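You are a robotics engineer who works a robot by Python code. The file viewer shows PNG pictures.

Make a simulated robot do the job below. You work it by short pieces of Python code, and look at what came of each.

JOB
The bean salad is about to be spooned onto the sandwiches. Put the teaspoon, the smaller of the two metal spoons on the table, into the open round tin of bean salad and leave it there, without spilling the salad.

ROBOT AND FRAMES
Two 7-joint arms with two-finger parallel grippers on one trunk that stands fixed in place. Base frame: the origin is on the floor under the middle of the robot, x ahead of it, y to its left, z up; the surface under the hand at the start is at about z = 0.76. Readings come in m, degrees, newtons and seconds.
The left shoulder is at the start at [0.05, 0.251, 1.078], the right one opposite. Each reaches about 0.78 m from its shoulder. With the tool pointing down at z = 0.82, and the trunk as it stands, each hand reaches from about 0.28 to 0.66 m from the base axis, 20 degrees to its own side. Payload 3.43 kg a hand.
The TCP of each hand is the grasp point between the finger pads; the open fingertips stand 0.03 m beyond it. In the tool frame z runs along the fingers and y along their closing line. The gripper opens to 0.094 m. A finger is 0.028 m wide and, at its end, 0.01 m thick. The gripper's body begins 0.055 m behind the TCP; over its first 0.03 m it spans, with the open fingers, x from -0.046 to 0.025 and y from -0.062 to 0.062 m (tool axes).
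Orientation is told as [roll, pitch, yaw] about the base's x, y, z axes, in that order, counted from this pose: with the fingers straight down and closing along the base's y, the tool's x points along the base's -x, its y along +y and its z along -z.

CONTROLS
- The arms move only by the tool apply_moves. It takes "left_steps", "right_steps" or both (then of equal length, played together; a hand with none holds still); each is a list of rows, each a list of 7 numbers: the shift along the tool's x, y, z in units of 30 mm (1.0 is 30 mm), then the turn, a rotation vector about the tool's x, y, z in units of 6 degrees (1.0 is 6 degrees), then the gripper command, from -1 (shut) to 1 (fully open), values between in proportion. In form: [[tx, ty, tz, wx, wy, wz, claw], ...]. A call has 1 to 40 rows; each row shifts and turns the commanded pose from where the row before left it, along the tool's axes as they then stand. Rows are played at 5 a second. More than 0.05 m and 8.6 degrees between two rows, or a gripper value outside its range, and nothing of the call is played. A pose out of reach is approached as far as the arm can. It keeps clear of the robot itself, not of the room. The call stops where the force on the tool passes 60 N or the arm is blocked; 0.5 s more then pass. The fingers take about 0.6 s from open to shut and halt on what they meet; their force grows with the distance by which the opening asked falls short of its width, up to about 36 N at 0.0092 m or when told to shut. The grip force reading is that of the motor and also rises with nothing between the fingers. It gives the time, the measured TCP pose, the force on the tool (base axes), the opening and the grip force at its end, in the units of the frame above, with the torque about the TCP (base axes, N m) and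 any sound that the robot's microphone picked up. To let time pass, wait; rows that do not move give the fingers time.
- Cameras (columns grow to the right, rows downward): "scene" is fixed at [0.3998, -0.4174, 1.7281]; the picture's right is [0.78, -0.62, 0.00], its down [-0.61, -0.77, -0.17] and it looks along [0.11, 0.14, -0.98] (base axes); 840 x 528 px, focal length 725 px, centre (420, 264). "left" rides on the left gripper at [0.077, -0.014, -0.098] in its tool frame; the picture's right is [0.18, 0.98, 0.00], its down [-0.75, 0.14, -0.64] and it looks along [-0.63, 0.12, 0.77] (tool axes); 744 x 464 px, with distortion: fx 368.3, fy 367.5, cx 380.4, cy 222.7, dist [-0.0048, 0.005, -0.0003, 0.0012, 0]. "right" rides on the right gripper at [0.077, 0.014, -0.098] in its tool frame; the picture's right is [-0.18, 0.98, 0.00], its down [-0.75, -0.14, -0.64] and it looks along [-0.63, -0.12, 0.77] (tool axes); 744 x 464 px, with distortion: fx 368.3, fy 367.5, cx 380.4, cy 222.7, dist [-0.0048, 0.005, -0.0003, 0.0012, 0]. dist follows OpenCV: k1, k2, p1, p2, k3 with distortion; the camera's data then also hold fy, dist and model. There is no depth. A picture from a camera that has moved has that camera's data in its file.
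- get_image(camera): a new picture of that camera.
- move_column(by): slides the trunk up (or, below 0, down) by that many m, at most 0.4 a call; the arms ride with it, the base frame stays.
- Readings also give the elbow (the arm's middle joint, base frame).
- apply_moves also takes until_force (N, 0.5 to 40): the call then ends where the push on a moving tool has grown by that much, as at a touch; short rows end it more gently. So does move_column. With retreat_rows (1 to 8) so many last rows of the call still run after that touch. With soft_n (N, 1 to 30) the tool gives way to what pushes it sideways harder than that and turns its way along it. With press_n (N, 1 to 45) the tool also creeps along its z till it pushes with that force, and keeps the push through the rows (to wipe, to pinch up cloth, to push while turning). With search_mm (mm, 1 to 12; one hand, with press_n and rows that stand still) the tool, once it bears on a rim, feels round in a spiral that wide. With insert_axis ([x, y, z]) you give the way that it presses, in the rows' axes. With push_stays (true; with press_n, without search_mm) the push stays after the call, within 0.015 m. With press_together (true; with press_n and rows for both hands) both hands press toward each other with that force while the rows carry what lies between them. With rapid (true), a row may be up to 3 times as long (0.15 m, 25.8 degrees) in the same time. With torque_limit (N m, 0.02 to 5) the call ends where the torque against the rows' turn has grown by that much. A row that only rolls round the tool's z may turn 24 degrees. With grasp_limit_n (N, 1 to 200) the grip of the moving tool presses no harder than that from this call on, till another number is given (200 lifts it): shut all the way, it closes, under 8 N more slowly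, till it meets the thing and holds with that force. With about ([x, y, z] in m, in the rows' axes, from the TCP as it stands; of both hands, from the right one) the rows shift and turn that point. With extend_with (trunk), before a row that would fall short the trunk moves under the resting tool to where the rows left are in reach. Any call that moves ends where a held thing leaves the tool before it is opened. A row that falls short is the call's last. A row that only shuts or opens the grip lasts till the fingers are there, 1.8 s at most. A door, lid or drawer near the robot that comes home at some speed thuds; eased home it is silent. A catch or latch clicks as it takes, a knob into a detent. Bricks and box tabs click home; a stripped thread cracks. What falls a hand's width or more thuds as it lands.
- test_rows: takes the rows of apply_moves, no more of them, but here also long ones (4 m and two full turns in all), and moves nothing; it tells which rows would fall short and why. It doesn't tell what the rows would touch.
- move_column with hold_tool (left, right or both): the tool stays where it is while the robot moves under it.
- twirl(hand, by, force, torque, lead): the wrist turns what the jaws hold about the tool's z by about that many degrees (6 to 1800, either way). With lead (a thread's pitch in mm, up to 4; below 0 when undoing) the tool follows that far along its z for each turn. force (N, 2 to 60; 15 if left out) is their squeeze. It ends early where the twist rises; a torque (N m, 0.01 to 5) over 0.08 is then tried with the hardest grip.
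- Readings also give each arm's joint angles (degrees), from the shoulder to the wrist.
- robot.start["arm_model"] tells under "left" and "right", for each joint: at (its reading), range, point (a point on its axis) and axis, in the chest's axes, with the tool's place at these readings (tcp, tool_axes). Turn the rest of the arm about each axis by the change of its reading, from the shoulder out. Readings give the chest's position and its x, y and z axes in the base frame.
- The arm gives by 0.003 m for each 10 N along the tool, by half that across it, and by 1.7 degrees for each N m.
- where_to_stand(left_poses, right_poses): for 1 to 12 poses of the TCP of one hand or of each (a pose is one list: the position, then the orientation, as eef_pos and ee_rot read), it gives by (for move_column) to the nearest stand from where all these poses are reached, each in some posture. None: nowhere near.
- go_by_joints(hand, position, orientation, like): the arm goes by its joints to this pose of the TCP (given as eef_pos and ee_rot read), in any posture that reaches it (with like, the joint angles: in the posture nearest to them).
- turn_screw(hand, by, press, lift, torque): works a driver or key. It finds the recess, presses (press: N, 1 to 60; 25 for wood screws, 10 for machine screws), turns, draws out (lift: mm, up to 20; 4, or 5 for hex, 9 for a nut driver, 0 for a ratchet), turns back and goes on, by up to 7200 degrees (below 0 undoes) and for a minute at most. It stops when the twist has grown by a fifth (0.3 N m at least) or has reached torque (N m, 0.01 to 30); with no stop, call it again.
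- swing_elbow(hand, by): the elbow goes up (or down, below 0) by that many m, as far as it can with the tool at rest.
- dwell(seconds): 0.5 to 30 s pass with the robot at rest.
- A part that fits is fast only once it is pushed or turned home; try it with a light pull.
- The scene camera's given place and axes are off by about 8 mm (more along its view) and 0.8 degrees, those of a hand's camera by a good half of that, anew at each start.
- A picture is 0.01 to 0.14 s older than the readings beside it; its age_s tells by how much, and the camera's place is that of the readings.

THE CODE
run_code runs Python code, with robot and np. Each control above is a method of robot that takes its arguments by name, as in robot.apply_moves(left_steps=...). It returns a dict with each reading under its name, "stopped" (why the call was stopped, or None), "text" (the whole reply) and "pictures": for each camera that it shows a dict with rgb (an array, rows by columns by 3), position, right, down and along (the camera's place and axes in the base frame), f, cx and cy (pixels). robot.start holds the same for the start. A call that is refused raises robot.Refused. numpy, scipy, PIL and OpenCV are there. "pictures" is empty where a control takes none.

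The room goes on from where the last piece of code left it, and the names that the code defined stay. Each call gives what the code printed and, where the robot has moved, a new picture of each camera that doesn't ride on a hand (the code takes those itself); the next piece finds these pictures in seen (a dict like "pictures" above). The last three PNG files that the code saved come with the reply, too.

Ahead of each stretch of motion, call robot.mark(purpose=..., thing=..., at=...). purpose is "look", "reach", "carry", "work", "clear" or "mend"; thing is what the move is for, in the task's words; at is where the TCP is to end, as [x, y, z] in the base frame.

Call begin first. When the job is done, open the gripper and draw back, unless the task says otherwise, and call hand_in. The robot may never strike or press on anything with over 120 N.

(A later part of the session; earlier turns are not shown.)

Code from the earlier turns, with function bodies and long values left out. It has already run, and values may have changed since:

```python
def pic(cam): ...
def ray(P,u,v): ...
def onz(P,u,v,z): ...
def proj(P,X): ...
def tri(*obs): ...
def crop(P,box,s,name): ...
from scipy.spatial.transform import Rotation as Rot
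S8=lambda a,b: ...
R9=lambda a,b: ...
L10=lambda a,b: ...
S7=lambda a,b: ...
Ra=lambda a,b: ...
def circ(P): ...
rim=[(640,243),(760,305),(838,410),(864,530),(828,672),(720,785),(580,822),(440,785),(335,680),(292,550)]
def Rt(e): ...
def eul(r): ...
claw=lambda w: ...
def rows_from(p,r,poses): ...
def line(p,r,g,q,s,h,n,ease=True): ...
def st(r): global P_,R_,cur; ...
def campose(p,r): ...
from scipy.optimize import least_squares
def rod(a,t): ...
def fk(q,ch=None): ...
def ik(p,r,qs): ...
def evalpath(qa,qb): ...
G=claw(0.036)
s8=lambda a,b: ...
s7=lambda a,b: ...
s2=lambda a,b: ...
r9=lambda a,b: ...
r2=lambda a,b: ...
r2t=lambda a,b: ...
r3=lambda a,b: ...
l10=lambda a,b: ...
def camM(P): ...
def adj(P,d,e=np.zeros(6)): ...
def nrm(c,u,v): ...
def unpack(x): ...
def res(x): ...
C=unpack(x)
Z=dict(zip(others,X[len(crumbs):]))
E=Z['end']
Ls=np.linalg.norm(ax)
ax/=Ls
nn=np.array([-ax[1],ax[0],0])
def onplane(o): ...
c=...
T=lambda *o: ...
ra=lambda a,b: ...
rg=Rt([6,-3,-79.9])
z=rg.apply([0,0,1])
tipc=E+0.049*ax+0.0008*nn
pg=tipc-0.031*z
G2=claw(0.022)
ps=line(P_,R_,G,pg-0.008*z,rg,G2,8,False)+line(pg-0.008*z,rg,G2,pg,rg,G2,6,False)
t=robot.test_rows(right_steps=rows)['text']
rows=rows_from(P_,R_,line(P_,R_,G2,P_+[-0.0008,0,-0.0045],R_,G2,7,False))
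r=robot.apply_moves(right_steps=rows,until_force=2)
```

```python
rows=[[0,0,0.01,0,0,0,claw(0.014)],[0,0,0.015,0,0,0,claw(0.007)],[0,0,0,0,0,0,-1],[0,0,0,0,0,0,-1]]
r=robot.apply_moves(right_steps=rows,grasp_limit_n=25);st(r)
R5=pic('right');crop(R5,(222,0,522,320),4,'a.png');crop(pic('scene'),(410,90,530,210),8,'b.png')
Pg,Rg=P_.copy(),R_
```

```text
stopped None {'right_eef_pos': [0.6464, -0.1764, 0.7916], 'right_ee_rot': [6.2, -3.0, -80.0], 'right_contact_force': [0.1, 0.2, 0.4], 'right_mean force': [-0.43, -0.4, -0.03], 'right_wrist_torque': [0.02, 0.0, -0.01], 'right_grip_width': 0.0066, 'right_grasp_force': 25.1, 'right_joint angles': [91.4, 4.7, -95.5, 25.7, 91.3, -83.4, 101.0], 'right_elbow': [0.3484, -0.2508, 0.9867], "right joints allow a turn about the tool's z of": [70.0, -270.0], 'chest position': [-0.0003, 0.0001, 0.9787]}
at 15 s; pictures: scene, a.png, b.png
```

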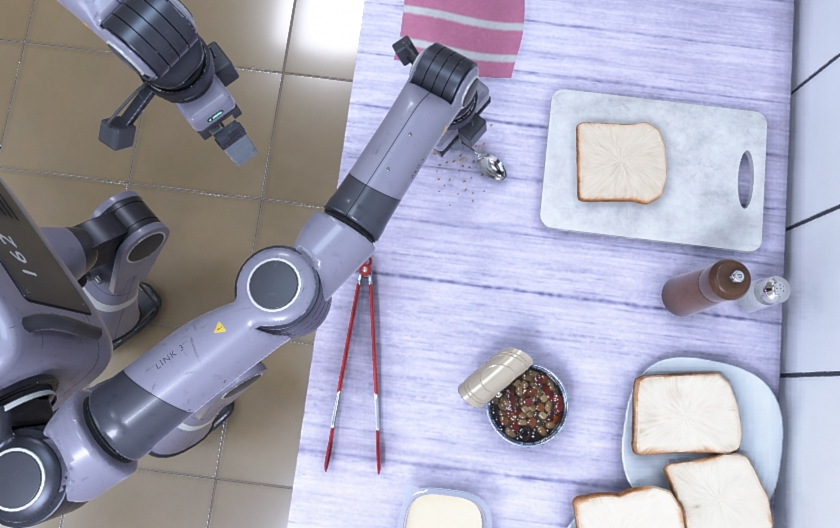

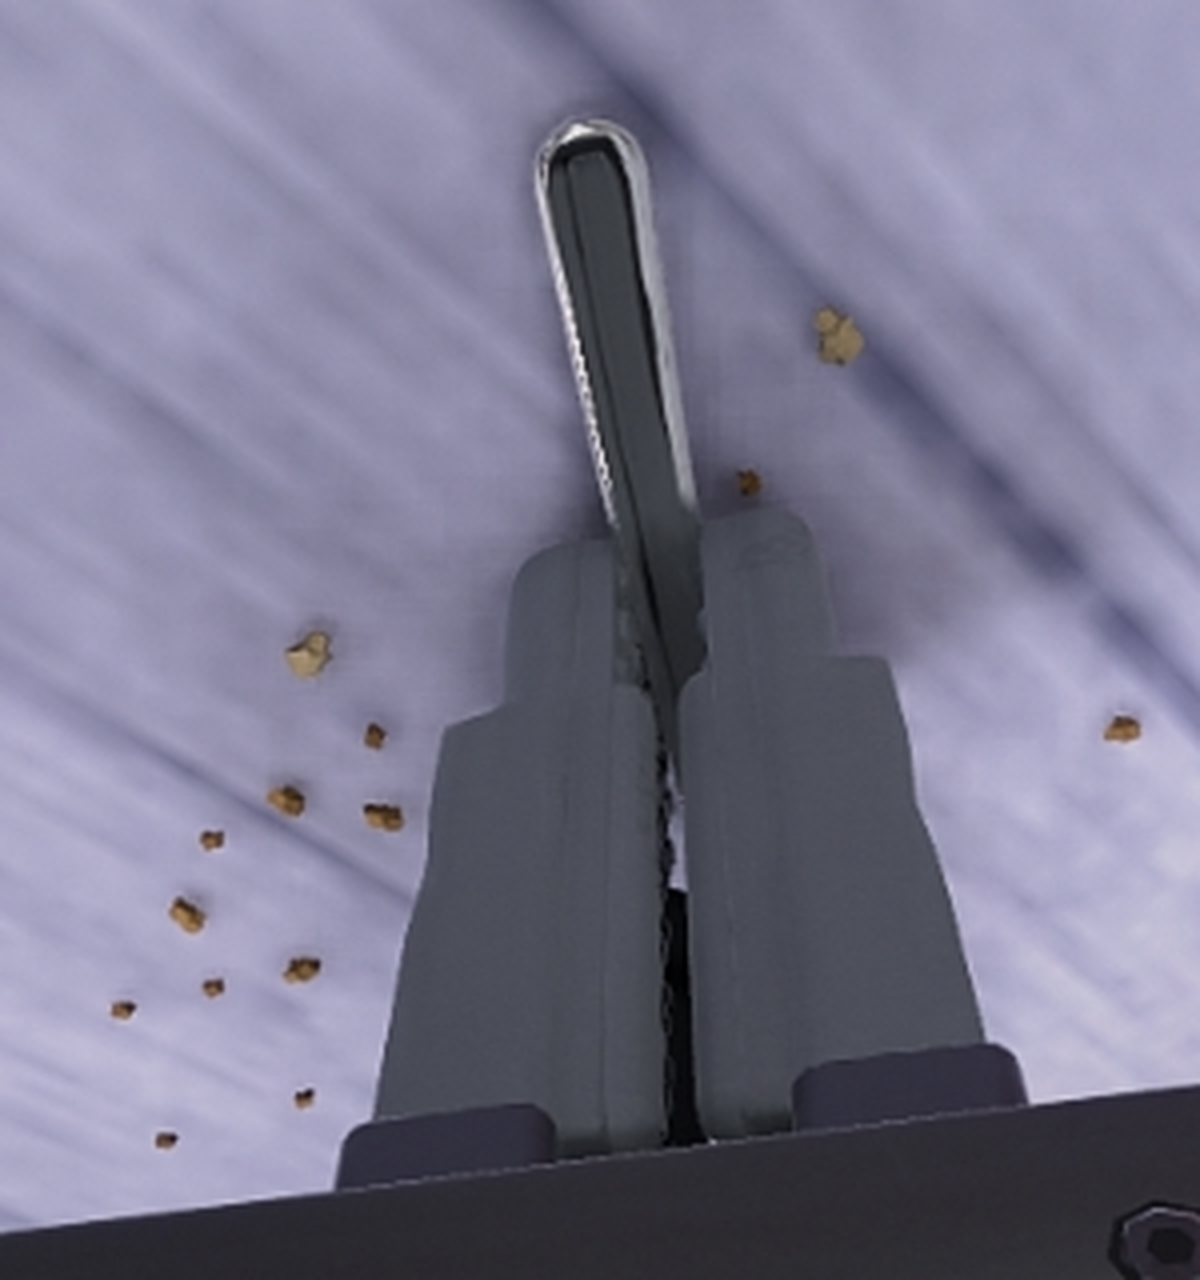

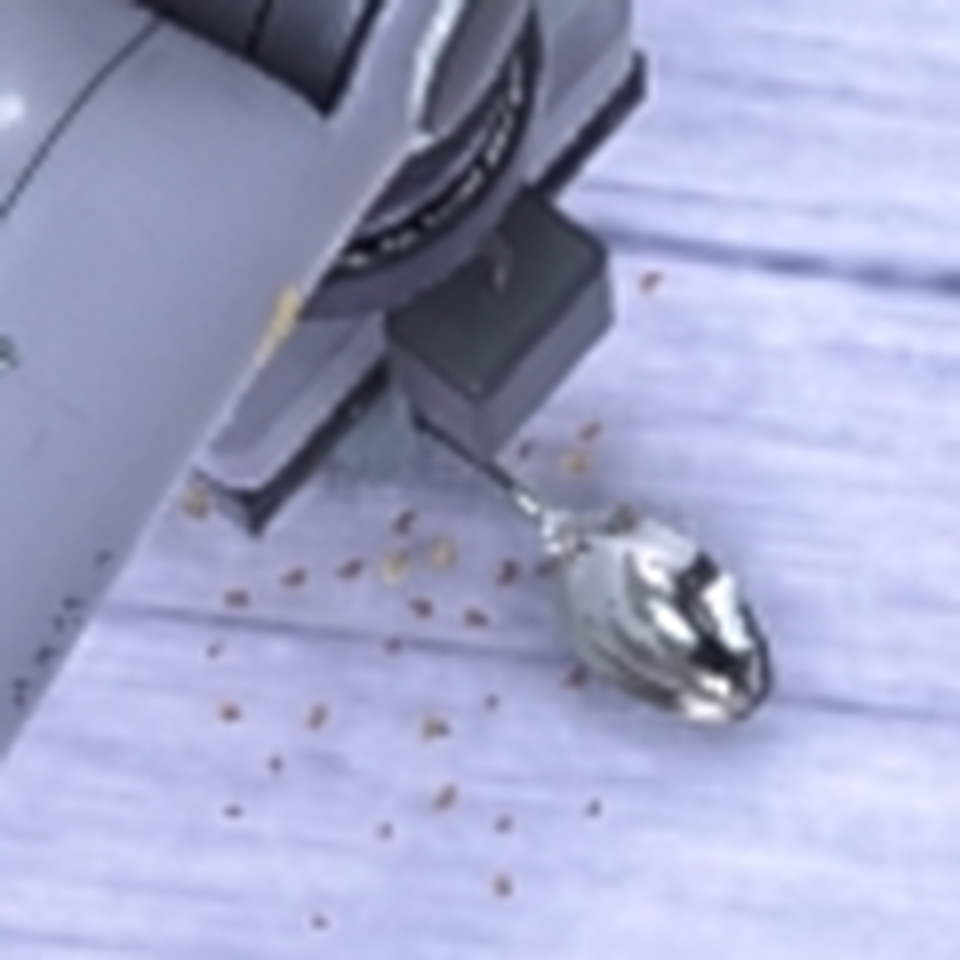

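```python
def spoonpt(s,h): 
    p=E+s*ax;p[2]=0.7597+h;t=Rg.inv().apply(p-Pg);t[1]=0;return t
tipT=spoonpt(0.1375,0.0108);botT=spoonpt(0.119,0.0003);endT=spoonpt(-0.0007,0.0015);print(tipT,botT,endT)
TC=np.array([0.4927,-0.5169,0])
yawP=20;dP=np.array([np.cos(np.radians(yawP)),np.sin(np.radians(yawP)),0])
def place(pitch,zb,rad=0.017):
    r=Rt([1,pitch-3,yawP]);b=TC+rad*dP+[0,-0.001,zb];return b-r.apply(botT),r
pp,rp=place(15,0.787);print(pp,pp+rp.apply(tipT),pp+rp.apply([-0.013,0,0.031]),pp+rp.apply([0.013,0,0.031]))
p1=P_+[-0.003,-0.001,0.025];p2=np.array([0.615,-0.215,0.868]);r2_=Rt([5,-1,-70])
ps=line(P_,R_,-1,p1,R_,-1,3,False)+line(p1,R_,-1,p2,r2_,-1,4,False)
ps2=line(p2,r2_,-1,*place(15,0.85),-1,14)+line(*place(15,0.85),-1,*place(15,0.78),-1,4)+line(*place(15,0.78),-1,*place(22,0.768),-1,3)
t=robot.test_rows(right_steps=rows_from(P_,R_,ps+ps2))['text'];print(t)
if robot.test_rows(right_steps=rows_from(P_,R_,ps))['text'].startswith('every'):
    robot.mark(purpose='carry',thing='teaspoon',at=[float(v) for v in pp])
    st(robot.apply_moves(right_steps=rows_from(P_,R_,ps)))
    R6=pic('right');crop(R6,(222,0,522,320),4,'a.png');S6=pic('scene');crop(S6,(410,110,530,230),8,'b.png')
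    print((proj(C['S'],P_+R_.apply(tipT))-[410,110])*8)
```

```text
[-0.0904  0.      0.0259] [-0.0713  0.      0.0353] [0.0481 0.     0.0279]
[ 0.4502 -0.534   0.8364] [ 0.5281 -0.5052  0.7923] [ 0.4559 -0.5314  0.8034] [ 0.432  -0.5401  0.8088]
every row is in reach
stopped None {'right_eef_pos': [0.6144, -0.2154, 0.8702], 'right_ee_rot': [5.3, -1.2, -70.1], 'right_contact_force': [-0.9, -0.7, 0.0], 'right_wrist_torque': [0.01, -0.02, -0.02], 'right_grip_width': 0.0066, 'right_grasp_force': 24.6, 'right_joint angles': [98.8, 19.5, -91.0, 46.5, 92.9, -92.0, 97.1], 'right_elbow': [0.3341, -0.3307, 1.0227], "right joints allow a turn about the tool's z of": [70.0, -260.0], 'chest position': [-0.0003, 0.0001, 0.9787]}
[867.5506 631.6484]
at 17 s; pictures: scene, a.png, b.png
```

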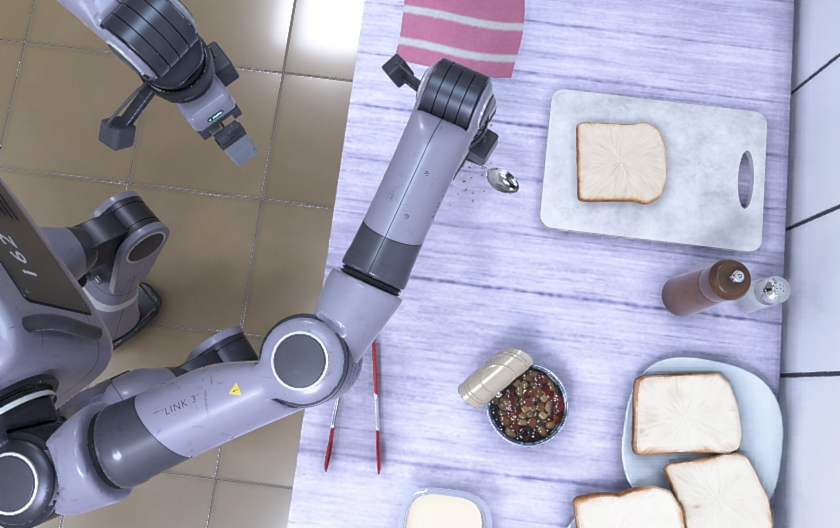

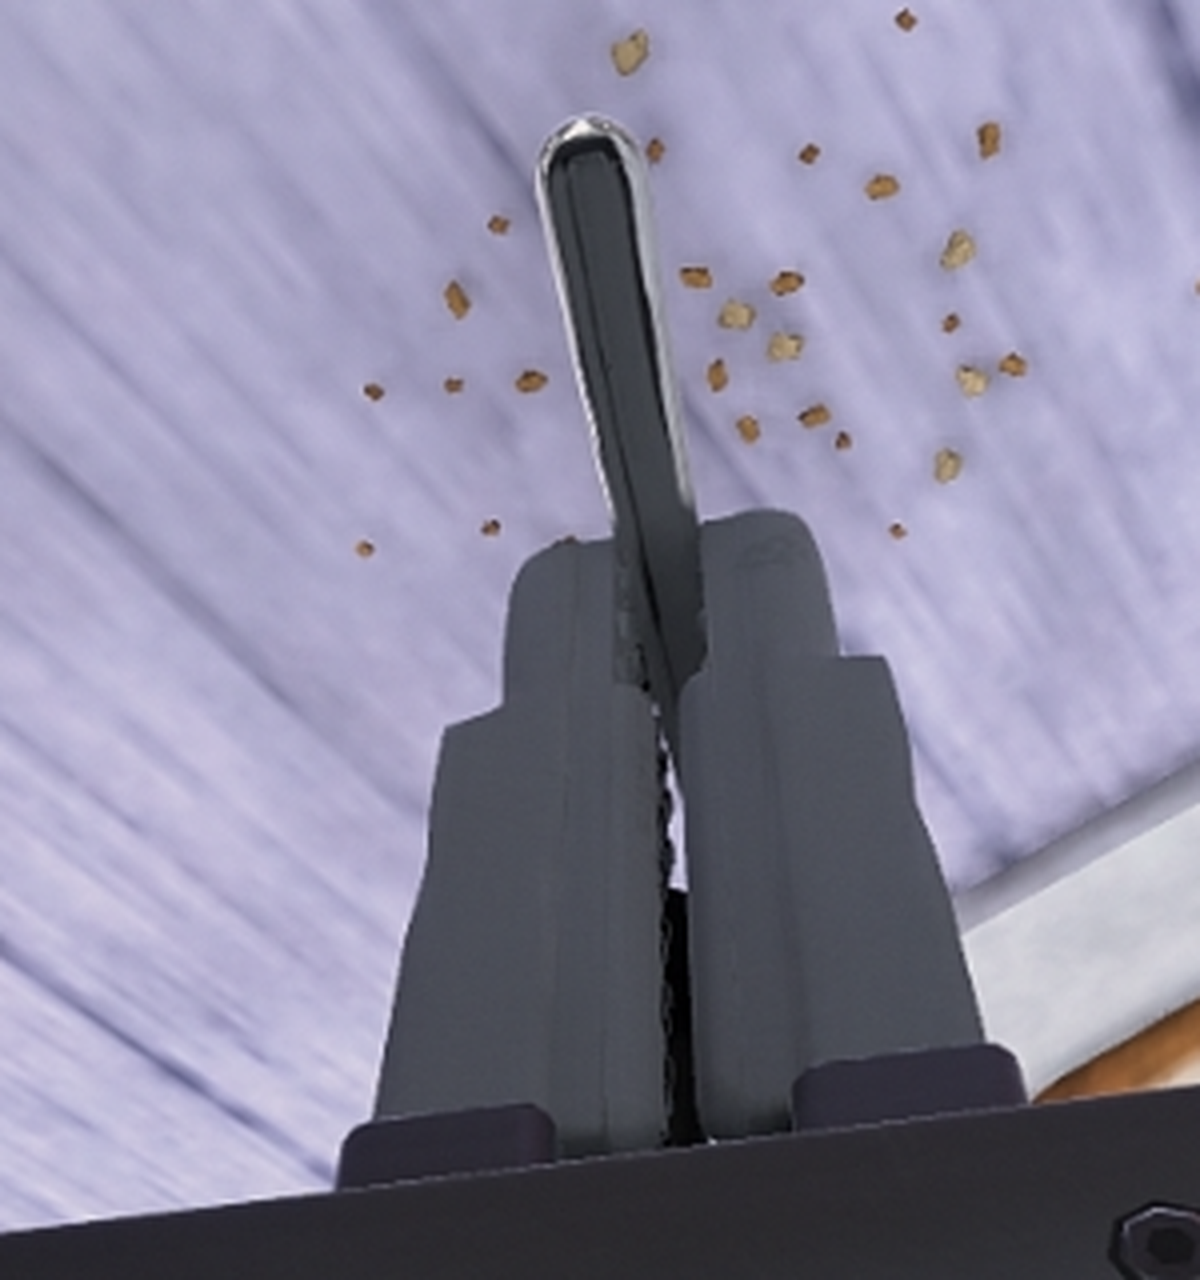

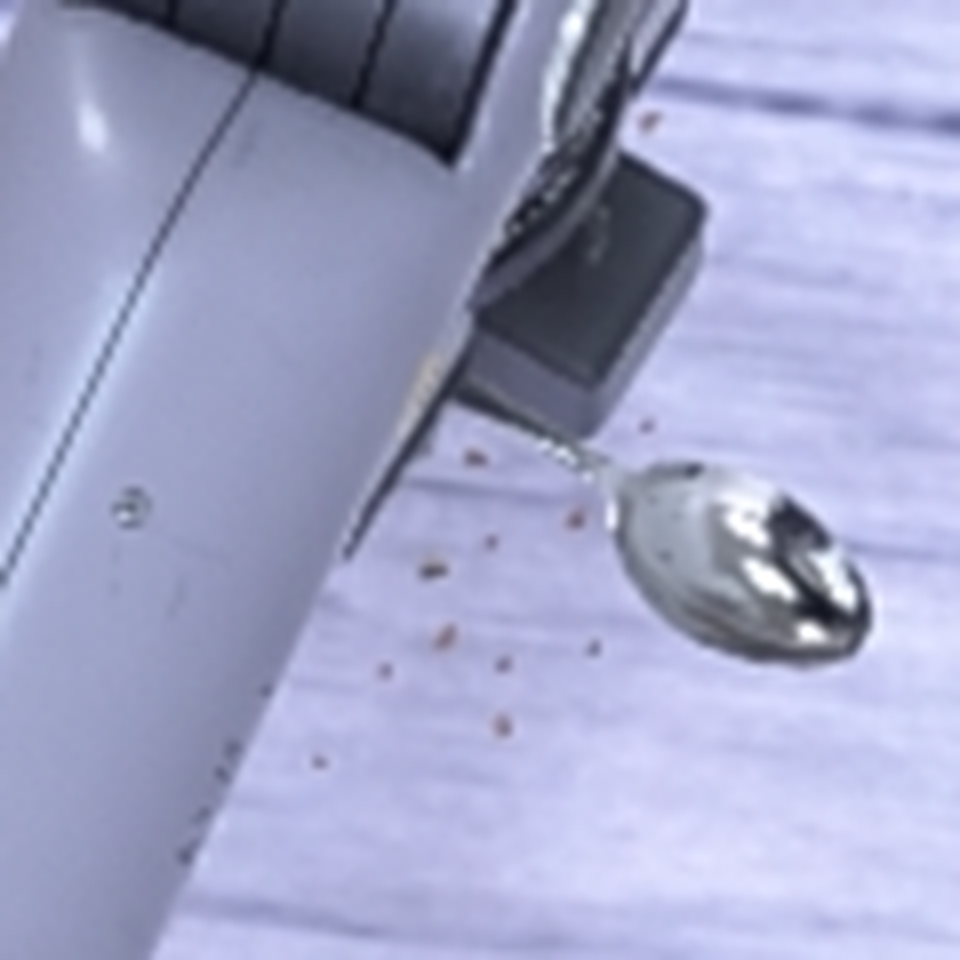

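```python
print('mill',onz(C['S'],685,297,0.76))
ps=line(P_,R_,-1,*place(15,0.848),-1,15)
ps=[(p+[0,0,0.016*np.sin(np.pi*(i+1)/15)],r,g) for i,(p,r,g) in enumerate(ps)]+line(*place(15,0.848),-1,*place(15,0.808),-1,4)
for p,r,g in ps: print(p+r.apply(botT),p+r.apply([0,0,0.031]))
rows=rows_from(P_,R_,ps);print(np.linalg.norm(np.array(rows)[:,3:6],axis=1).max()*6)
t=robot.test_rows(right_steps=rows)['text'];print(t)
if t.startswith('every'):
    st(robot.apply_moves(right_steps=rows))
    R7=pic('right');crop(R7,(0,0,744,464),2,'a.png');S7_=pic('scene');crop(S7_,(445,330,585,460),7,'b.png')
```

```text
mill [ 0.7525 -0.5413  0.76  ]
[ 0.6392 -0.2928  0.8405] [ 0.6104 -0.2275  0.8437]
[ 0.6354 -0.3064  0.8445] [ 0.6015 -0.2436  0.8483]
[ 0.6306 -0.322   0.8483] [ 0.5909 -0.2628  0.8528]
[ 0.6247 -0.3392  0.8518] [ 0.5789 -0.2846  0.8571]
[ 0.6175 -0.3573  0.8547] [ 0.5658 -0.3084  0.8611]
[ 0.6092 -0.3758  0.8569] [ 0.5518 -0.3338  0.8647]
[ 0.5995 -0.3943  0.8585] [ 0.5375 -0.3601  0.8676]
[ 0.5887 -0.4126  0.8593] [ 0.5229 -0.3868  0.87  ]
[ 0.5769 -0.4305  0.8593] [ 0.5086 -0.4134  0.8716]
[ 0.5644 -0.4476  0.8587] [ 0.4948 -0.4392  0.8725]
[ 0.5516 -0.4637  0.8575] [ 0.4818 -0.4636  0.8726]
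[ 0.5391 -0.4786  0.8557] [ 0.4699 -0.4861  0.8721]
[ 0.5273 -0.4919  0.8534] [ 0.4595 -0.506   0.871 ]
[ 0.517  -0.5032  0.8509] [ 0.4507 -0.5227  0.8693]
[ 0.5087 -0.5121  0.848 ] [ 0.444  -0.5357  0.8671]
[ 0.5087 -0.5121  0.8399] [ 0.444  -0.5357  0.8589]
[ 0.5087 -0.5121  0.828 ] [ 0.444  -0.5357  0.8471]
[ 0.5087 -0.5121  0.8161] [ 0.444  -0.5357  0.8352]
[ 0.5087 -0.5121  0.808 ] [ 0.444  -0.5357  0.8271]
7.604570625759073
every row is in reach
stopped stopped in row 6 (right hand): the held thing left the tool; the commanded pose is now the measured one {'right_eef_pos': [0.5588, -0.3246, 0.8939], 'right_ee_rot': [1.2, 2.3, -39.6], 'right_contact_force': [0.0, 0.8, 0.0], 'right_wrist_torque': [0.0, 0.04, 0.04], 'right_grip_width': 0.0, 'right_grasp_force': 0.0, 'right_joint angles': [101.4, 37.7, -89.7, 58.9, 96.8, -100.9, 61.7], 'right_elbow': [0.2911, -0.4171, 1.0285], "right joints allow a turn about the tool's z of": [110.0, -230.0], 'chest position': [-0.0002, 0.0003, 0.979]}
at 19 s; pictures: scene, a.png, b.png
```

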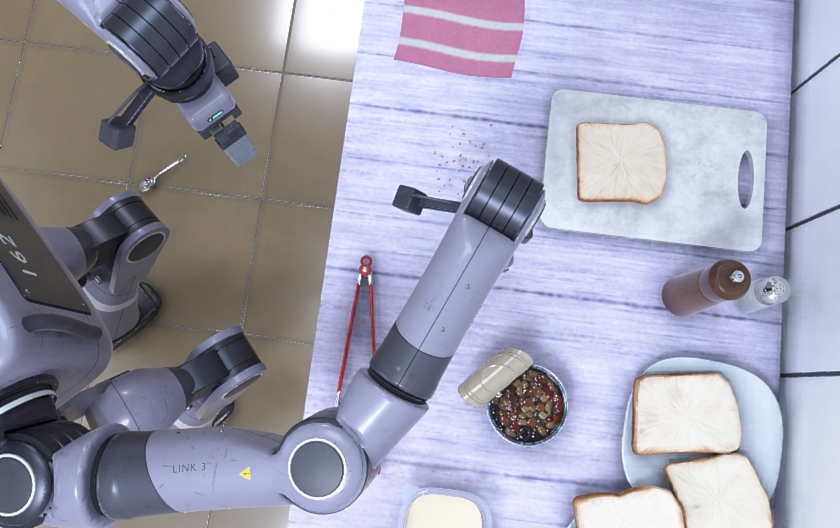

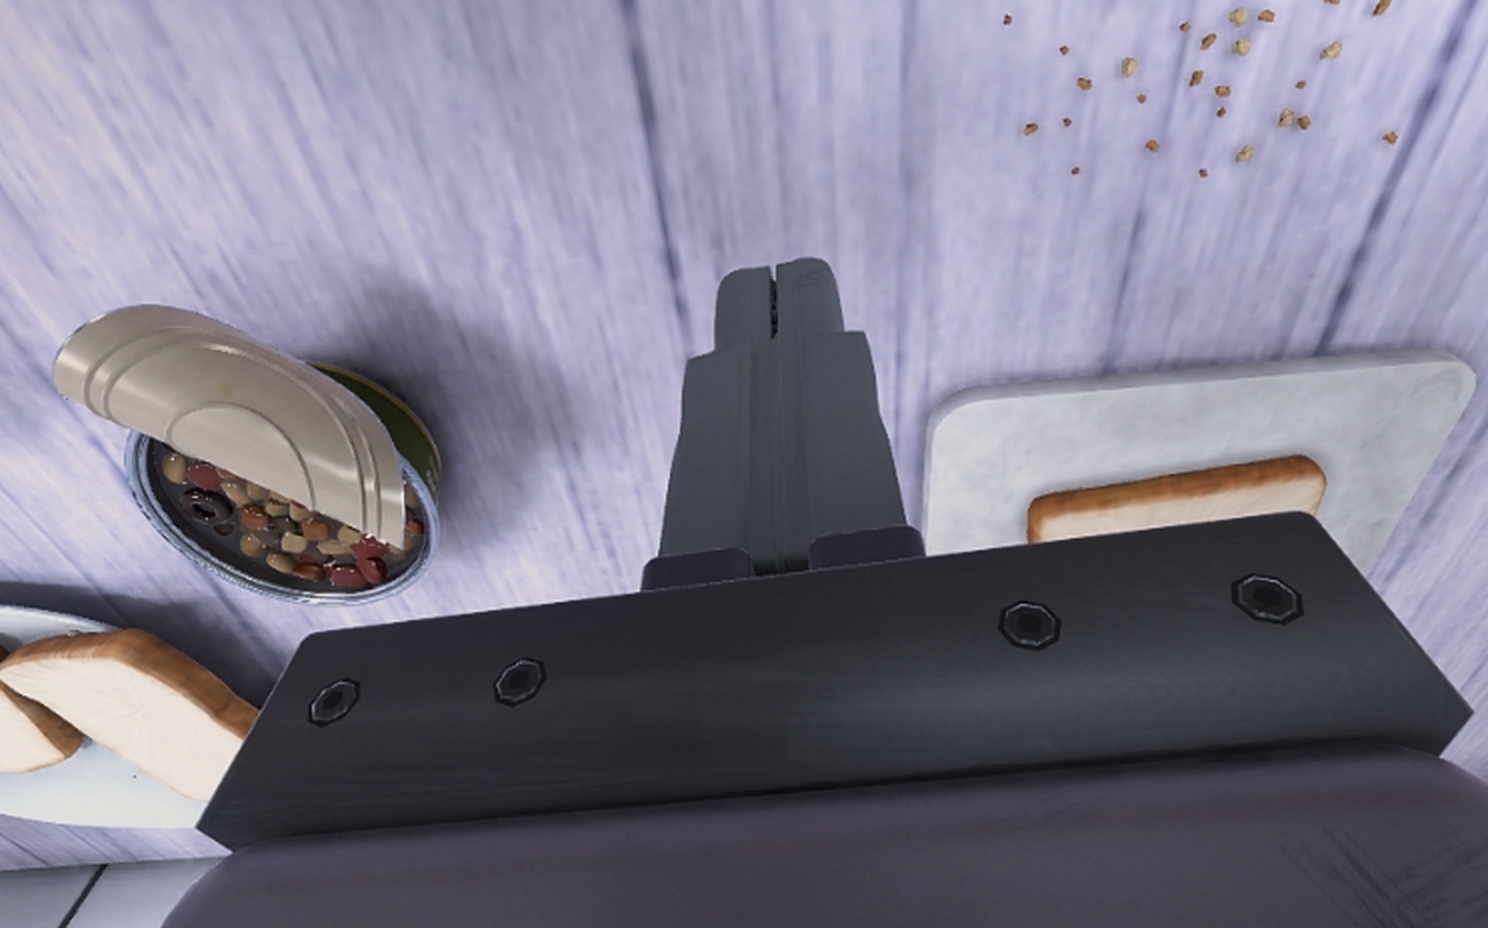

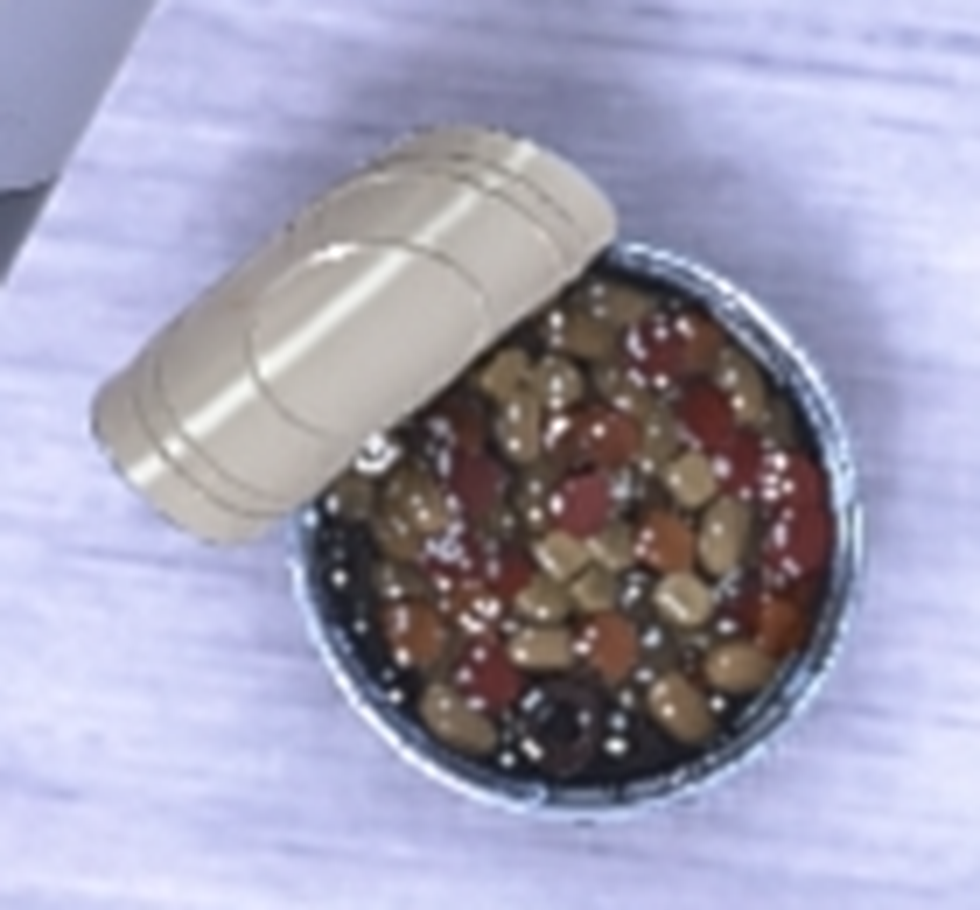

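```python
print(cur['text'])
S8_=pic('scene');crop(S8_,(125,140,205,210),12,'a.png')
L8=pic('left');crop(L8,(0,0,744,464),2,'b.png')
for z in (0,0.01):
    a=onz(C['S'],140,190,z);b=onz(C['S'],186,156,z);print(a,b,np.linalg.norm(a-b))
```

```text
clock: 18.1
left_eef_pos: [0.4029, -0.032, 0.9488]
left_ee_rot: [0.1, 0.0, 0.2]
left_contact_force: [-0.2, 0.2, -0.2]
left_wrist_torque: [-0.02, -0.03, 0.03]
left_grip_width: 0.0942
left_grasp_force: 0.1
left_joint angles: [112.2, 2.0, -87.0, 78.0, -68.9, 98.0, -101.8]
left_elbow: [0.3261, 0.2441, 1.0936]
right_eef_pos: [0.5588, -0.3246, 0.8939]
right_ee_rot: [1.2, 2.3, -39.6]
right_contact_force: [0.0, 0.8, 0.0]
right_wrist_torque: [0.0, 0.04, 0.04]
right_grip_width: 0.0
right_grasp_force: 0.0
right_joint angles: [101.4, 37.7, -89.7, 58.9, 96.8, -100.9, 61.7]
right_elbow: [0.2911, -0.4171, 1.0285]
right joints allow a turn about the tool's z of: [110.0, -230.0]
trunk travel left (down, up): [-0.194, 0.238]
chest position: [-0.0002, 0.0003, 0.979]
chest axes: [[1.0, 0.0, -0.0002], [0.0, 1.0, -0.0003], [0.0002, 0.0003, 1.0]]
heard: thud, thud
stopped in row 6 (right hand): the held thing left the tool; the commanded pose is now the measured one
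[0.1525 0.3825 0.    ] [0.2912 0.3841 0.    ] 0.13871738091102406
[0.154  0.3779 0.01  ] [0.2919 0.3795 0.01  ] 0.13791275043734133
at 19 s; pictures: a.png, b.png
```

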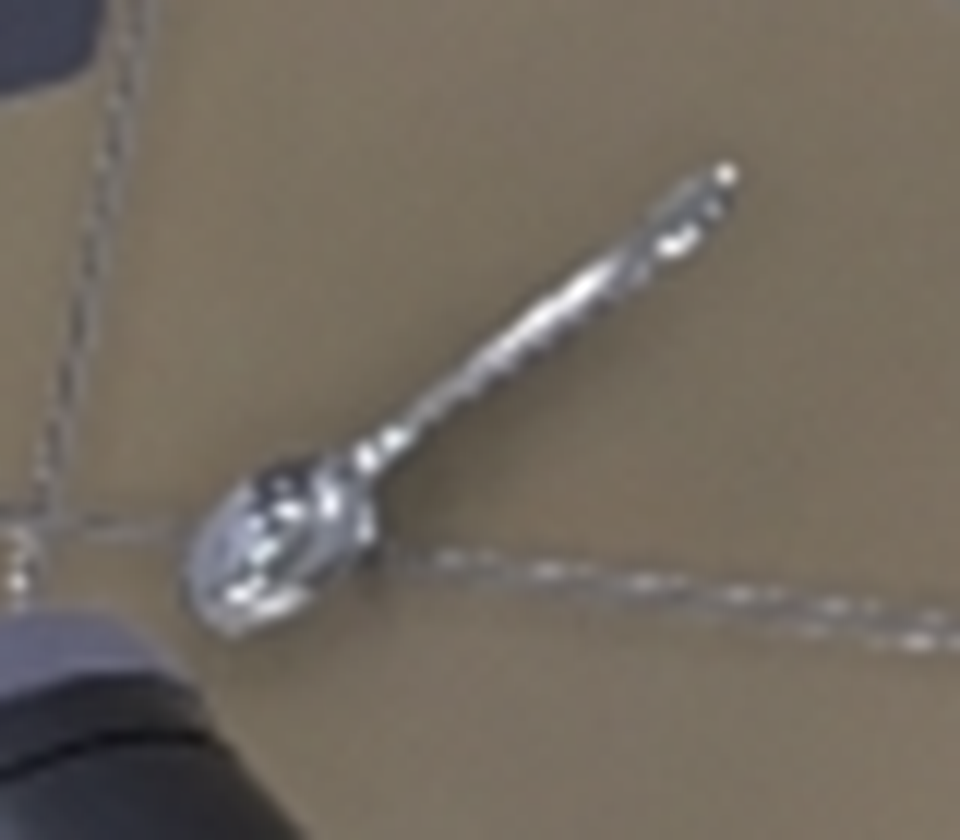

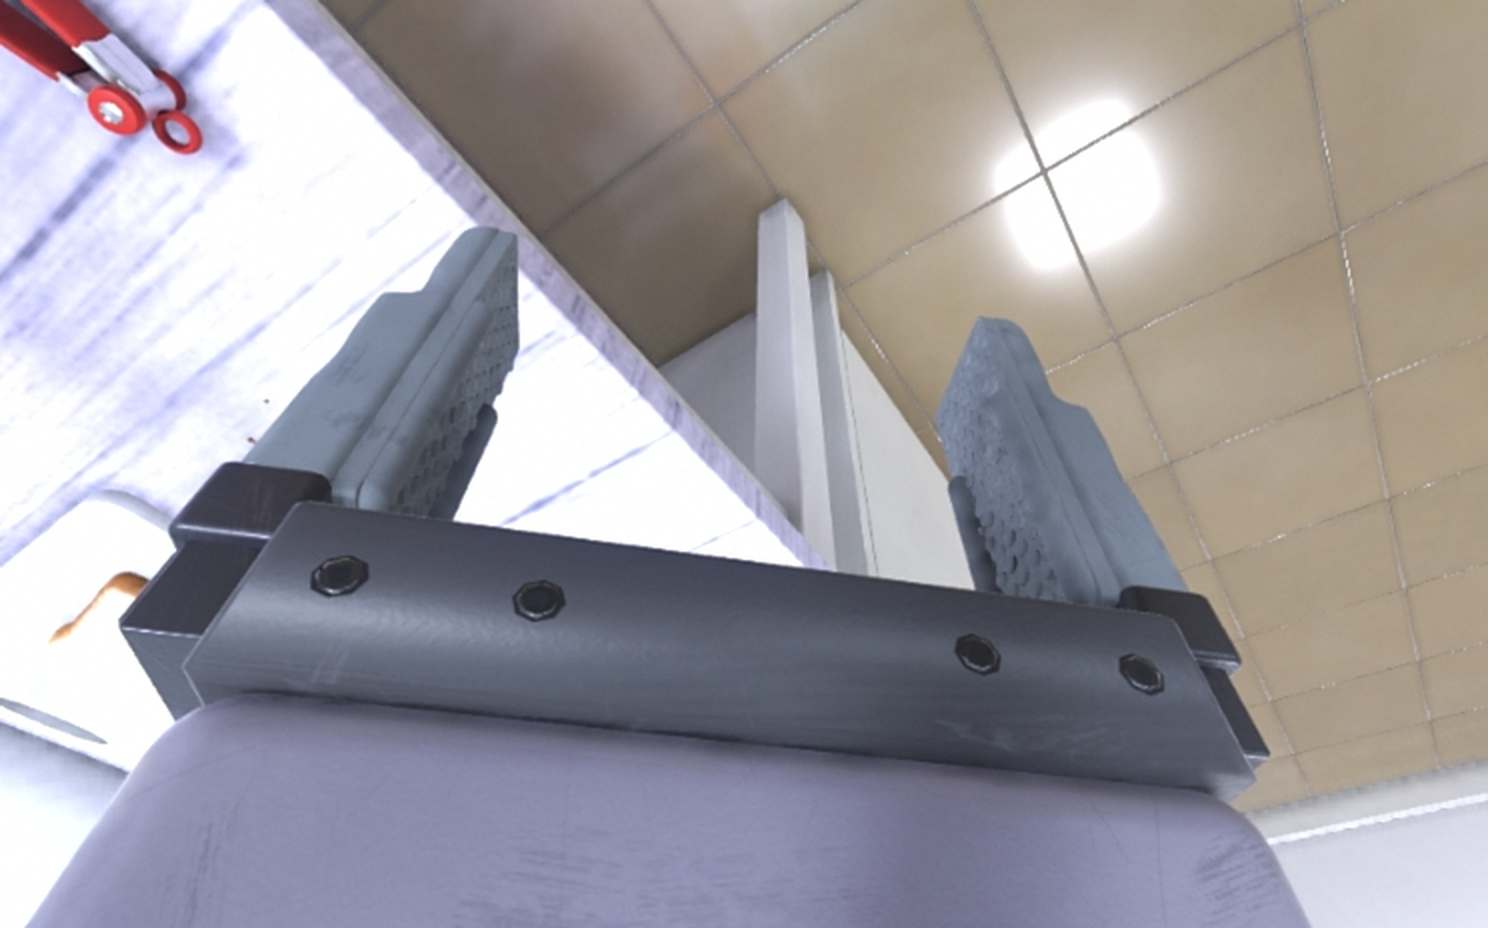

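```python
class Arm:
    def __init__(s,h):
        A=robot.start['arm_model'][h];s.q0=np.array(A['at']);s.lim=np.array(A['range']);s.PT=np.array(A['point']);s.AX=np.array(A['axis']);s.AX/=np.linalg.norm(s.AX,axis=1)[:,None];s.TA=np.array(A['tool_axes']).T;s.tcp=np.array(A['tcp'])
    def fk(s,q,ch):
        M=np.eye(3);t=np.zeros(3);pts=[]
        for i in range(7):
            pts.append(M@s.PT[i]+t+ch);Q=rod(s.AX[i],np.radians(q[i]-s.q0[i]));t=t+M@(s.PT[i]-Q@s.PT[i]);M=M@Q
        return M@s.tcp+t+ch,M@s.TA,np.array(pts)
    def ik(s,p,r,qs,ch,mg=1):
        Mr=r.as_matrix()
        def f(q):
            x,M,_=s.fk(q,ch);return np.r_[(x-p)*1000,(M-Mr).ravel()*150,(q-qs)*0.003]
        o=least_squares(f,np.clip(qs,s.lim[:,0]+mg+.1,s.lim[:,1]-mg-.1),bounds=(s.lim[:,0]+mg,s.lim[:,1]-mg),max_nfev=80)
        return o.x,np.linalg.norm(o.fun[:12])
AL,AR=Arm('left'),Arm('right')
for e in (2,5,10,15,20):
    q=AL.q0.copy();q[3]=e;p=AL.fk(q,np.zeros(3))[2];print(e,np.linalg.norm(p[5]-p[1]))
fs=lambda a,b,z:onz(C['S'],125+a/12,140+b/12,z)
print('tip',fs(200,625,0.008),'neck',fs(355,470,0.008),'end',fs(738,168,0.005))
print('table edge',onz(C['S'],365,0,0.76),onz(C['S'],289,528,0.76),'foot',onz(C['S'],165,280,0.02))
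sh=np.array([0.05,0.251,0.785])
for x_ in (0.165,0.175,0.2,0.215):
    tp=np.array([x_,0.38,0.004]);d=tp-sh;D=np.linalg.norm(d);d/=D
    e=[np.degrees(np.arcsin(d[1])),-np.degrees(np.arctan2(d[0],-d[2])),0];print(x_,D,e,Rt(e).apply([0,0,1])-d)
    for up in (0,0.01,0.02): print('  ',up,robot.where_to_stand(left_poses=[[float(v) for v in list(tp-(0.031+up)*d)+e]])['text'])
```

```text
2 0.5861637460270631
5 0.5867435625301998
10 0.5868164827734449
15 0.5857726663004507
20 0.5836141016935757
tip [0.1539 0.372  0.008 ] neck [0.1973 0.3795 0.008 ] end [0.2955 0.3853 0.005 ]
table edge [0.676 0.064 0.76 ] [ 0.1605 -0.4527  0.76  ] foot [0.0774 0.1543 0.02  ]
0.165 0.7998918676921275 [np.float64(9.280723648199173), np.float64(-8.376446000707796), 0] [0. 0. 0.]
   0 by: None
   0.01 by: None
   0.02 by: None
0.175 0.8013906662795618 [np.float64(9.263213426036135), np.float64(-9.093138133280021), 0] [ 0.  0. -0.]
   0 by: None
   0.01 by: None
   0.02 by: None
0.2 0.805668666388361 [np.float64(9.213597336099554), np.float64(-10.871921484171432), 0] [ 0.  0. -0.]
   0 by: None
   0.01 by: None
   0.02 by: None
0.215 0.8085956962536964 [np.float64(9.179956208829667), np.float64(-11.929322177238328), 0] [ 0.  0. -0.]
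   0 by: None
   0.01 by: None
   0.02 by: None
at 19 s; pictures: scene
```

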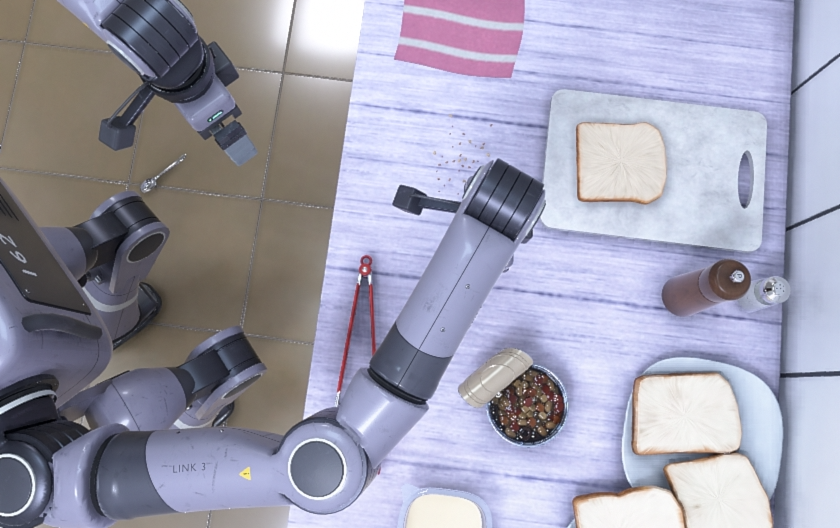

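```python
def stl(r):
    global cur,PL,RL,P_,R_
    cur=r;PL=np.array(r['left_eef_pos']);RL=Rt(r['left_ee_rot']);P_=np.array(r['right_eef_pos']);R_=Rt(r['right_ee_rot'])
    print('stopped',r['stopped'],{k:r[k] for k in r if k.startswith(('left','chest','trunk','heard'))})
PL=np.array(cur['left_eef_pos']);RL=Rt(cur['left_ee_rot'])
tp=np.array([0.2,0.38,0.004]);d=tp-sh;d/=np.linalg.norm(d)
for up in (0.03,0.04,0.06,0.1): print(up,robot.where_to_stand(left_poses=[[float(v) for v in list(tp-(0.031+up)*d)+[9,-11,0]]])['text'])
ch=np.array(cur['chest position'])
pl1,rl1=np.array([0.30,0.39,0.56]),Rt([4,-5,0])
pr1,rr1=np.array([0.47,-0.29,1.09]),Rt([12,-20,-35])
lp=line(PL,RL,1,pl1,rl1,0.3,17)
lp=[(p+np.array([0.05,0.05,0.02])*np.sin(np.pi*(i+1)/17),r,g) for i,(p,r,g) in enumerate(lp)]
lrows=rows_from(PL,RL,lp);rrows=rows_from(P_,R_,line(P_,R_,-1,pr1,rr1,-0.2,17))
print(np.linalg.norm(np.array(lrows)[:,:3],axis=1).max()*0.03)
print(robot.test_rows(left_steps=lrows,right_steps=rrows)['text'])
for up in (0.02,0.01,0.005,0.0):
    print(up,robot.test_rows(left_steps=rows_from(PL,RL,lp+line(pl1,rl1,0,tp-(0.03+up)*d+[0,0,0.194],Rt([9.2,-10.9,0]),0,14)))['text'])
q,e=AR.ik(pr1,rr1,np.array(cur['right_joint angles']),ch);print(q,e,AR.fk(q,ch)[2][3])
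q,e=AL.ik(pl1,rl1,np.array(cur['left_joint angles']),ch);print(q,e,AL.fk(q,ch)[2][3])
```

```text
0.03 by: None
0.04 by: None
0.06 by: None
0.1 by: None
0.04302411543373632
every row is in reach
0.02 left hand would fall short: row 27, 28, 29, 30, 31 (row 27: joint 5 at its end (1 is at the shoulder); short by 0.018 m and 1.0 degrees; another posture of the arm reaches the last pose; with extend_with the robot looks for a place from which the rows are in reach)
0.01 left hand would fall short: row 27, 28, 29, 30, 31 (row 27: joint 5 at its end (1 is at the shoulder); short by 0.017 m and 1.0 degrees; another posture of the arm reaches the last pose; with extend_with the robot looks for a place from which the rows are in reach)
0.005 left hand would fall short: row 27, 28, 29, 30, 31 (row 27: joint 5 at its end (1 is at the shoulder); short by 0.014 m and 1.0 degrees; another posture of the arm reaches the last pose; with extend_with the robot looks for a place from which the rows are in reach)
0.0 left hand would fall short: row 27, 28, 29, 30 (row 27: joint 5 at its end (1 is at the shoulder); short by 0.013 m and 1.0 degrees; another posture of the arm reaches the last pose; with extend_with the robot looks for a place from which the rows are in reach)
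[ 122.4304   47.091   -79.5286   87.8282   94.9528 -108.2423   74.5446] 0.00037574452886399514 [ 0.231  -0.4555  1.0985]
[  75.577    74.3621 -124.5447  114.3488 -127.5544   49.679  -122.0907] 0.0004919550582919774 [0.14   0.5336 0.9441]
at 19 s; pictures: scene
```

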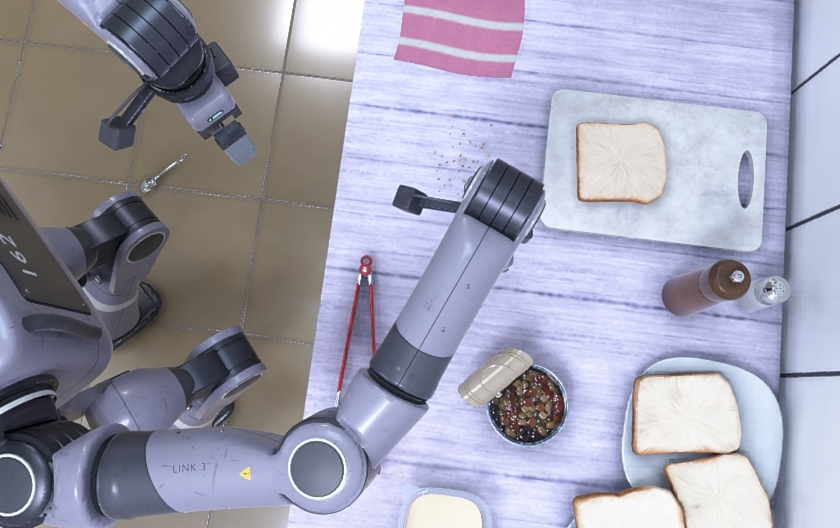

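```python
for up in (0.12,0.14,0.2): print(up,robot.where_to_stand(left_poses=[[float(v) for v in list(tp-(0.031+up)*d)+[9,-11,0]]])['text'])
rf=Rt([7,-11,0])*Rot.from_euler('z',180,degrees=True);print(eul(rf))
ql=np.array(cur['left_joint angles'])
for up in (0.08,0.04,0.01,0.0):
    pf=tp-up*d-0.03*rf.apply([0,0,1])+[0,0,0.194]
    q,e=AL.ik(pf,rf,np.array([11,25,-90,40,0,-15,-90.]),ch);print(up,pf,q,e,AL.fk(q,ch)[2][3])
pf=tp-0.08*d-0.03*rf.apply([0,0,1])+[0,0,0.194]
qf,e=AL.ik(pf,rf,np.array([11,25,-90,40,0,-15,-90.]),ch)
print(np.array([AL.fk(ql+(qf-ql)*t,ch)[0] for t in np.linspace(0,1,11)]))
pl1,rl1=np.array([0.40,0.17,0.80]),Rt([0,0,50])
q1,e=AL.ik(pl1,rl1,ql,ch);print(q1,e)
print(np.array([AL.fk(q1+(qf-q1)*t,ch)[0] for t in np.linspace(0,1,11)]))
```

```text
0.12 by: None
0.14 by: None
0.2 by: None
[  -7.   11. -180.]
0.08 [0.1794 0.3635 0.3048] [ 10.7743  43.8927 -89.9039  68.779   -0.2995 -31.8819 -89.8092] 0.00018199286306143757 [0.0925 0.4433 0.7547]
0.04 [0.1869 0.3699 0.266 ] [ 10.757   35.0944 -89.826   50.9536  -0.3865 -22.8546 -89.7815] 0.00011967096148047706 [0.0975 0.4062 0.7285]
0.01 [0.1925 0.3747 0.2369] [ 10.7341  24.8175 -89.6147  30.1161  -0.6377 -12.2935 -89.7241] 0.00012594579750960748 [0.1018 0.3582 0.7054]
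0.0 [0.1943 0.3763 0.2272] [ 10.6968  17.2364 -88.9198  14.726   -1.2538  -4.4826 -89.7879] 0.0010198353482388431 [0.104  0.3205 0.6939]
[[ 0.4024 -0.0322  0.9498]
 [ 0.4076 -0.054   0.9008]
 [ 0.4178 -0.0706  0.859 ]
 [ 0.4366 -0.0767  0.8159]
 [ 0.461  -0.0672  0.7623]
 [ 0.482  -0.0386  0.6918]
 [ 0.4867  0.0107  0.6042]
 [ 0.4628  0.0799  0.5068]
 [ 0.4024  0.1657  0.4134]
 [ 0.3052  0.2626  0.3408]
 [ 0.1794  0.3635  0.3048]]
[ 101.0051   41.091  -101.0036  112.2468  -83.7134   83.4648  -60.0074] 0.00029981501505603513
[[0.4    0.17   0.8   ]
 [0.3856 0.1311 0.7596]
 [0.3795 0.0972 0.7283]
 [0.3841 0.0736 0.6985]
 [0.3971 0.0648 0.6621]
 [0.4109 0.0743 0.6131]
 [0.4152 0.1033 0.5503]
 [0.3994 0.1509 0.4777]
 [0.3557 0.2138 0.4045]
 [0.2812 0.2869 0.3428]
 [0.1794 0.3635 0.3048]]
at 19 s; pictures: scene
```

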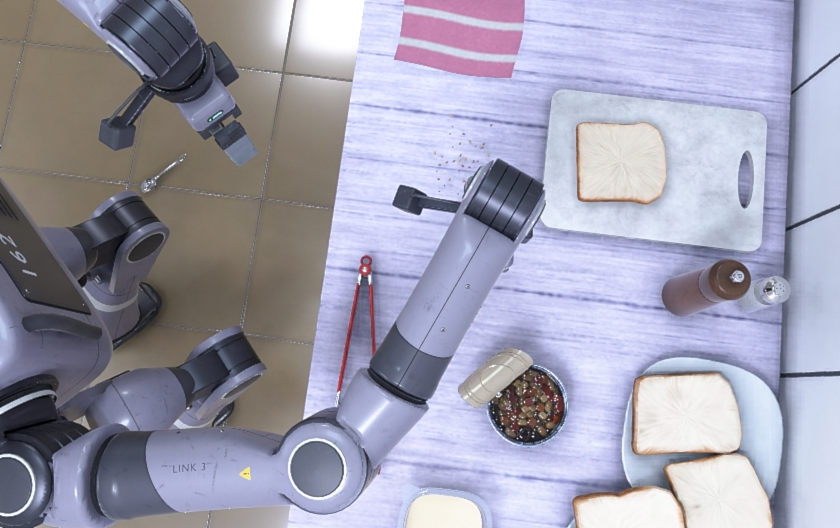

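```python
for up in (0.01,0.03,0.06,0.12,0.2,0.3): print(up,robot.where_to_stand(left_poses=[[float(v) for v in list(tp-(0.031+up)*d)+[-9,11,180]]])['text'])
def jpath(A,qa,qb,n,ch,g0,g1,bias=np.zeros(7)):
    o=[]
    for i in range(1,n+1):
        t=i/n;p,M,_=A.fk(qa+(qb-qa)*t+bias*np.sin(np.pi*t),ch);o.append((p,Rot.from_matrix(M),g0+(g1-g0)*t))
    return o
jp=jpath(AL,ql,qf,28,ch,1,0,np.array([0,25,0,10,0,0,0.]))
print(np.array([p for p,_,_ in jp])[::3])
rows=np.array(rows_from(PL,RL,jp));print(np.linalg.norm(rows[:,:3],axis=1).max()*0.03,np.linalg.norm(rows[:,3:6],axis=1).max()*6)
for up,dz in ((0.0,0.194),(0.01,0.194),(0.01,0.1),(0.05,0),(0.01,0)):
    print(up,dz,robot.test_rows(left_steps=rows_from(PL,RL,jp+line(pf,rf,0,tp-up*d-0.03*rf.apply([0,0,1])+[0,0,dz],rf,0,8)))['text'])
```

```text
0.01 by: None
0.03 by: None
0.06 by: None
0.12 by: None
0.2 by: None
0.3 by: None
[[ 0.4121 -0.0249  0.9338]
 [ 0.4396  0.0012  0.8863]
 [ 0.466   0.0351  0.8359]
 [ 0.4892  0.0777  0.7773]
 [ 0.5029  0.1277  0.7065]
 [ 0.4986  0.182   0.6231]
 [ 0.4682  0.2358  0.5311]
 [ 0.4055  0.285   0.4388]
 [ 0.308   0.3275  0.3584]
 [ 0.1794  0.3635  0.3048]]
0.049206440340488704 8.72730668744053
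0.0 0.194 every row is in reach
0.01 0.194 every row is in reach
0.01 0.1 left hand would fall short: row 33, 34, 35, 36 (row 33: the arm is stretched; short by 0.024 m and 0.0 degrees; the last pose is in reach with the trunk moved by -0.15 m; with extend_with the robot looks for a place from which the rows are in reach)
0.05 0 left hand would fall short: row 32, 33, 34, 35, 36 (row 32: the arm is stretched; short by 0.029 m and 0.0 degrees; the last pose is in reach with the trunk moved by -0.15 m; with extend_with the robot looks for a place from which the rows are in reach)
0.01 0 left hand would fall short: row 31, 32, 33, 34, 35, 36 (row 31: the arm is stretched; short by 0.008 m and 0.0 degrees; no clear posture reaches the last pose from here; with extend_with the robot looks for a place from which the rows are in reach)
at 19 s; pictures: scene
```

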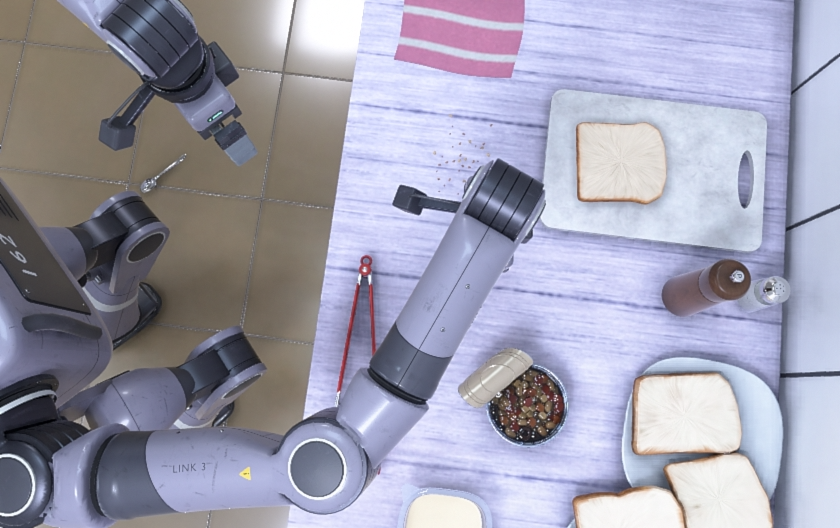

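```python
GL=claw(0.05)
jp=jpath(AL,ql,qf,31,ch,1,GL,np.array([-6,25,0,16,0,0,0.]))
lrows=rows_from(PL,RL,jp);GR=claw(0.036)
rrows=rows_from(P_,R_,line(P_,R_,-1,pr1,rr1,GR,12))+[[0,0,0,0,0,0,GR]]*19
a=np.array(lrows);print(np.linalg.norm(a[:,:3],axis=1).max()*0.03,np.linalg.norm(a[:,3:6],axis=1).max()*6,max(p[0]-p[1] for p,_,_ in jp))
t=robot.test_rows(left_steps=rows_from(PL,RL,jp+line(pf,rf,0,tp-0.03*rf.apply([0,0,1])+[0,0,0.194],rf,0,8)))['text'];print(t)
t2=robot.test_rows(left_steps=lrows,right_steps=rrows)['text'];print(t2)
if t.startswith('every') and t2.startswith('every'):
    robot.mark(purpose='mend',thing='teaspoon',at=[0.195,0.376,0.033])
    r=robot.apply_moves(left_steps=lrows,right_steps=rrows);stl(r);st(r)
    L9=pic('left');crop(L9,(0,0,744,464),2,'a.png')
```

```text
0.03919542983019238 7.880013445262268 0.43384463916811566
every row is in reach
every row is in reach
stopped None {'left_eef_pos': [0.1805, 0.3633, 0.3053], 'left_ee_rot': [-7.0, 11.0, -180.0], 'left_contact_force': [0.5, 0.2, 0.3], 'left_wrist_torque': [-0.01, -0.01, 0.01], 'left_grip_width': 0.0504, 'left_grasp_force': 0.0, 'left_joint angles': [23.3, 42.3, -112.4, 69.3, -2.0, -32.4, -71.7], 'left_elbow': [0.1358, 0.4386, 0.7608], "left joints allow a turn about the tool's z of": [70.0, -170.0], 'trunk travel left (down, up)': [-0.194, 0.238], 'chest position': [-0.0003, 0.0001, 0.979], 'chest axes': [[1.0, 0.0, 0.0], [0.0, 1.0, 0.0], [0.0, 0.0, 1.0]]}
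stopped None {'right_eef_pos': [0.4709, -0.2886, 1.0901], 'right_ee_rot': [11.9, -19.6, -34.9], 'right_contact_force': [0.1, -0.7, -0.8], 'right_wrist_torque': [0.01, 0.0, -0.01], 'right_grip_width': 0.0363, 'right_grasp_force': 0.1, 'right_joint angles': [124.5, 47.0, -82.7, 87.4, 96.8, -106.7, 74.4], 'right_elbow': [0.2284, -0.4516, 1.1022], "right joints allow a turn about the tool's z of": [100.0, -240.0], 'chest position': [-0.0003, 0.0001, 0.979]}
at 26 s; pictures: scene, a.png
```

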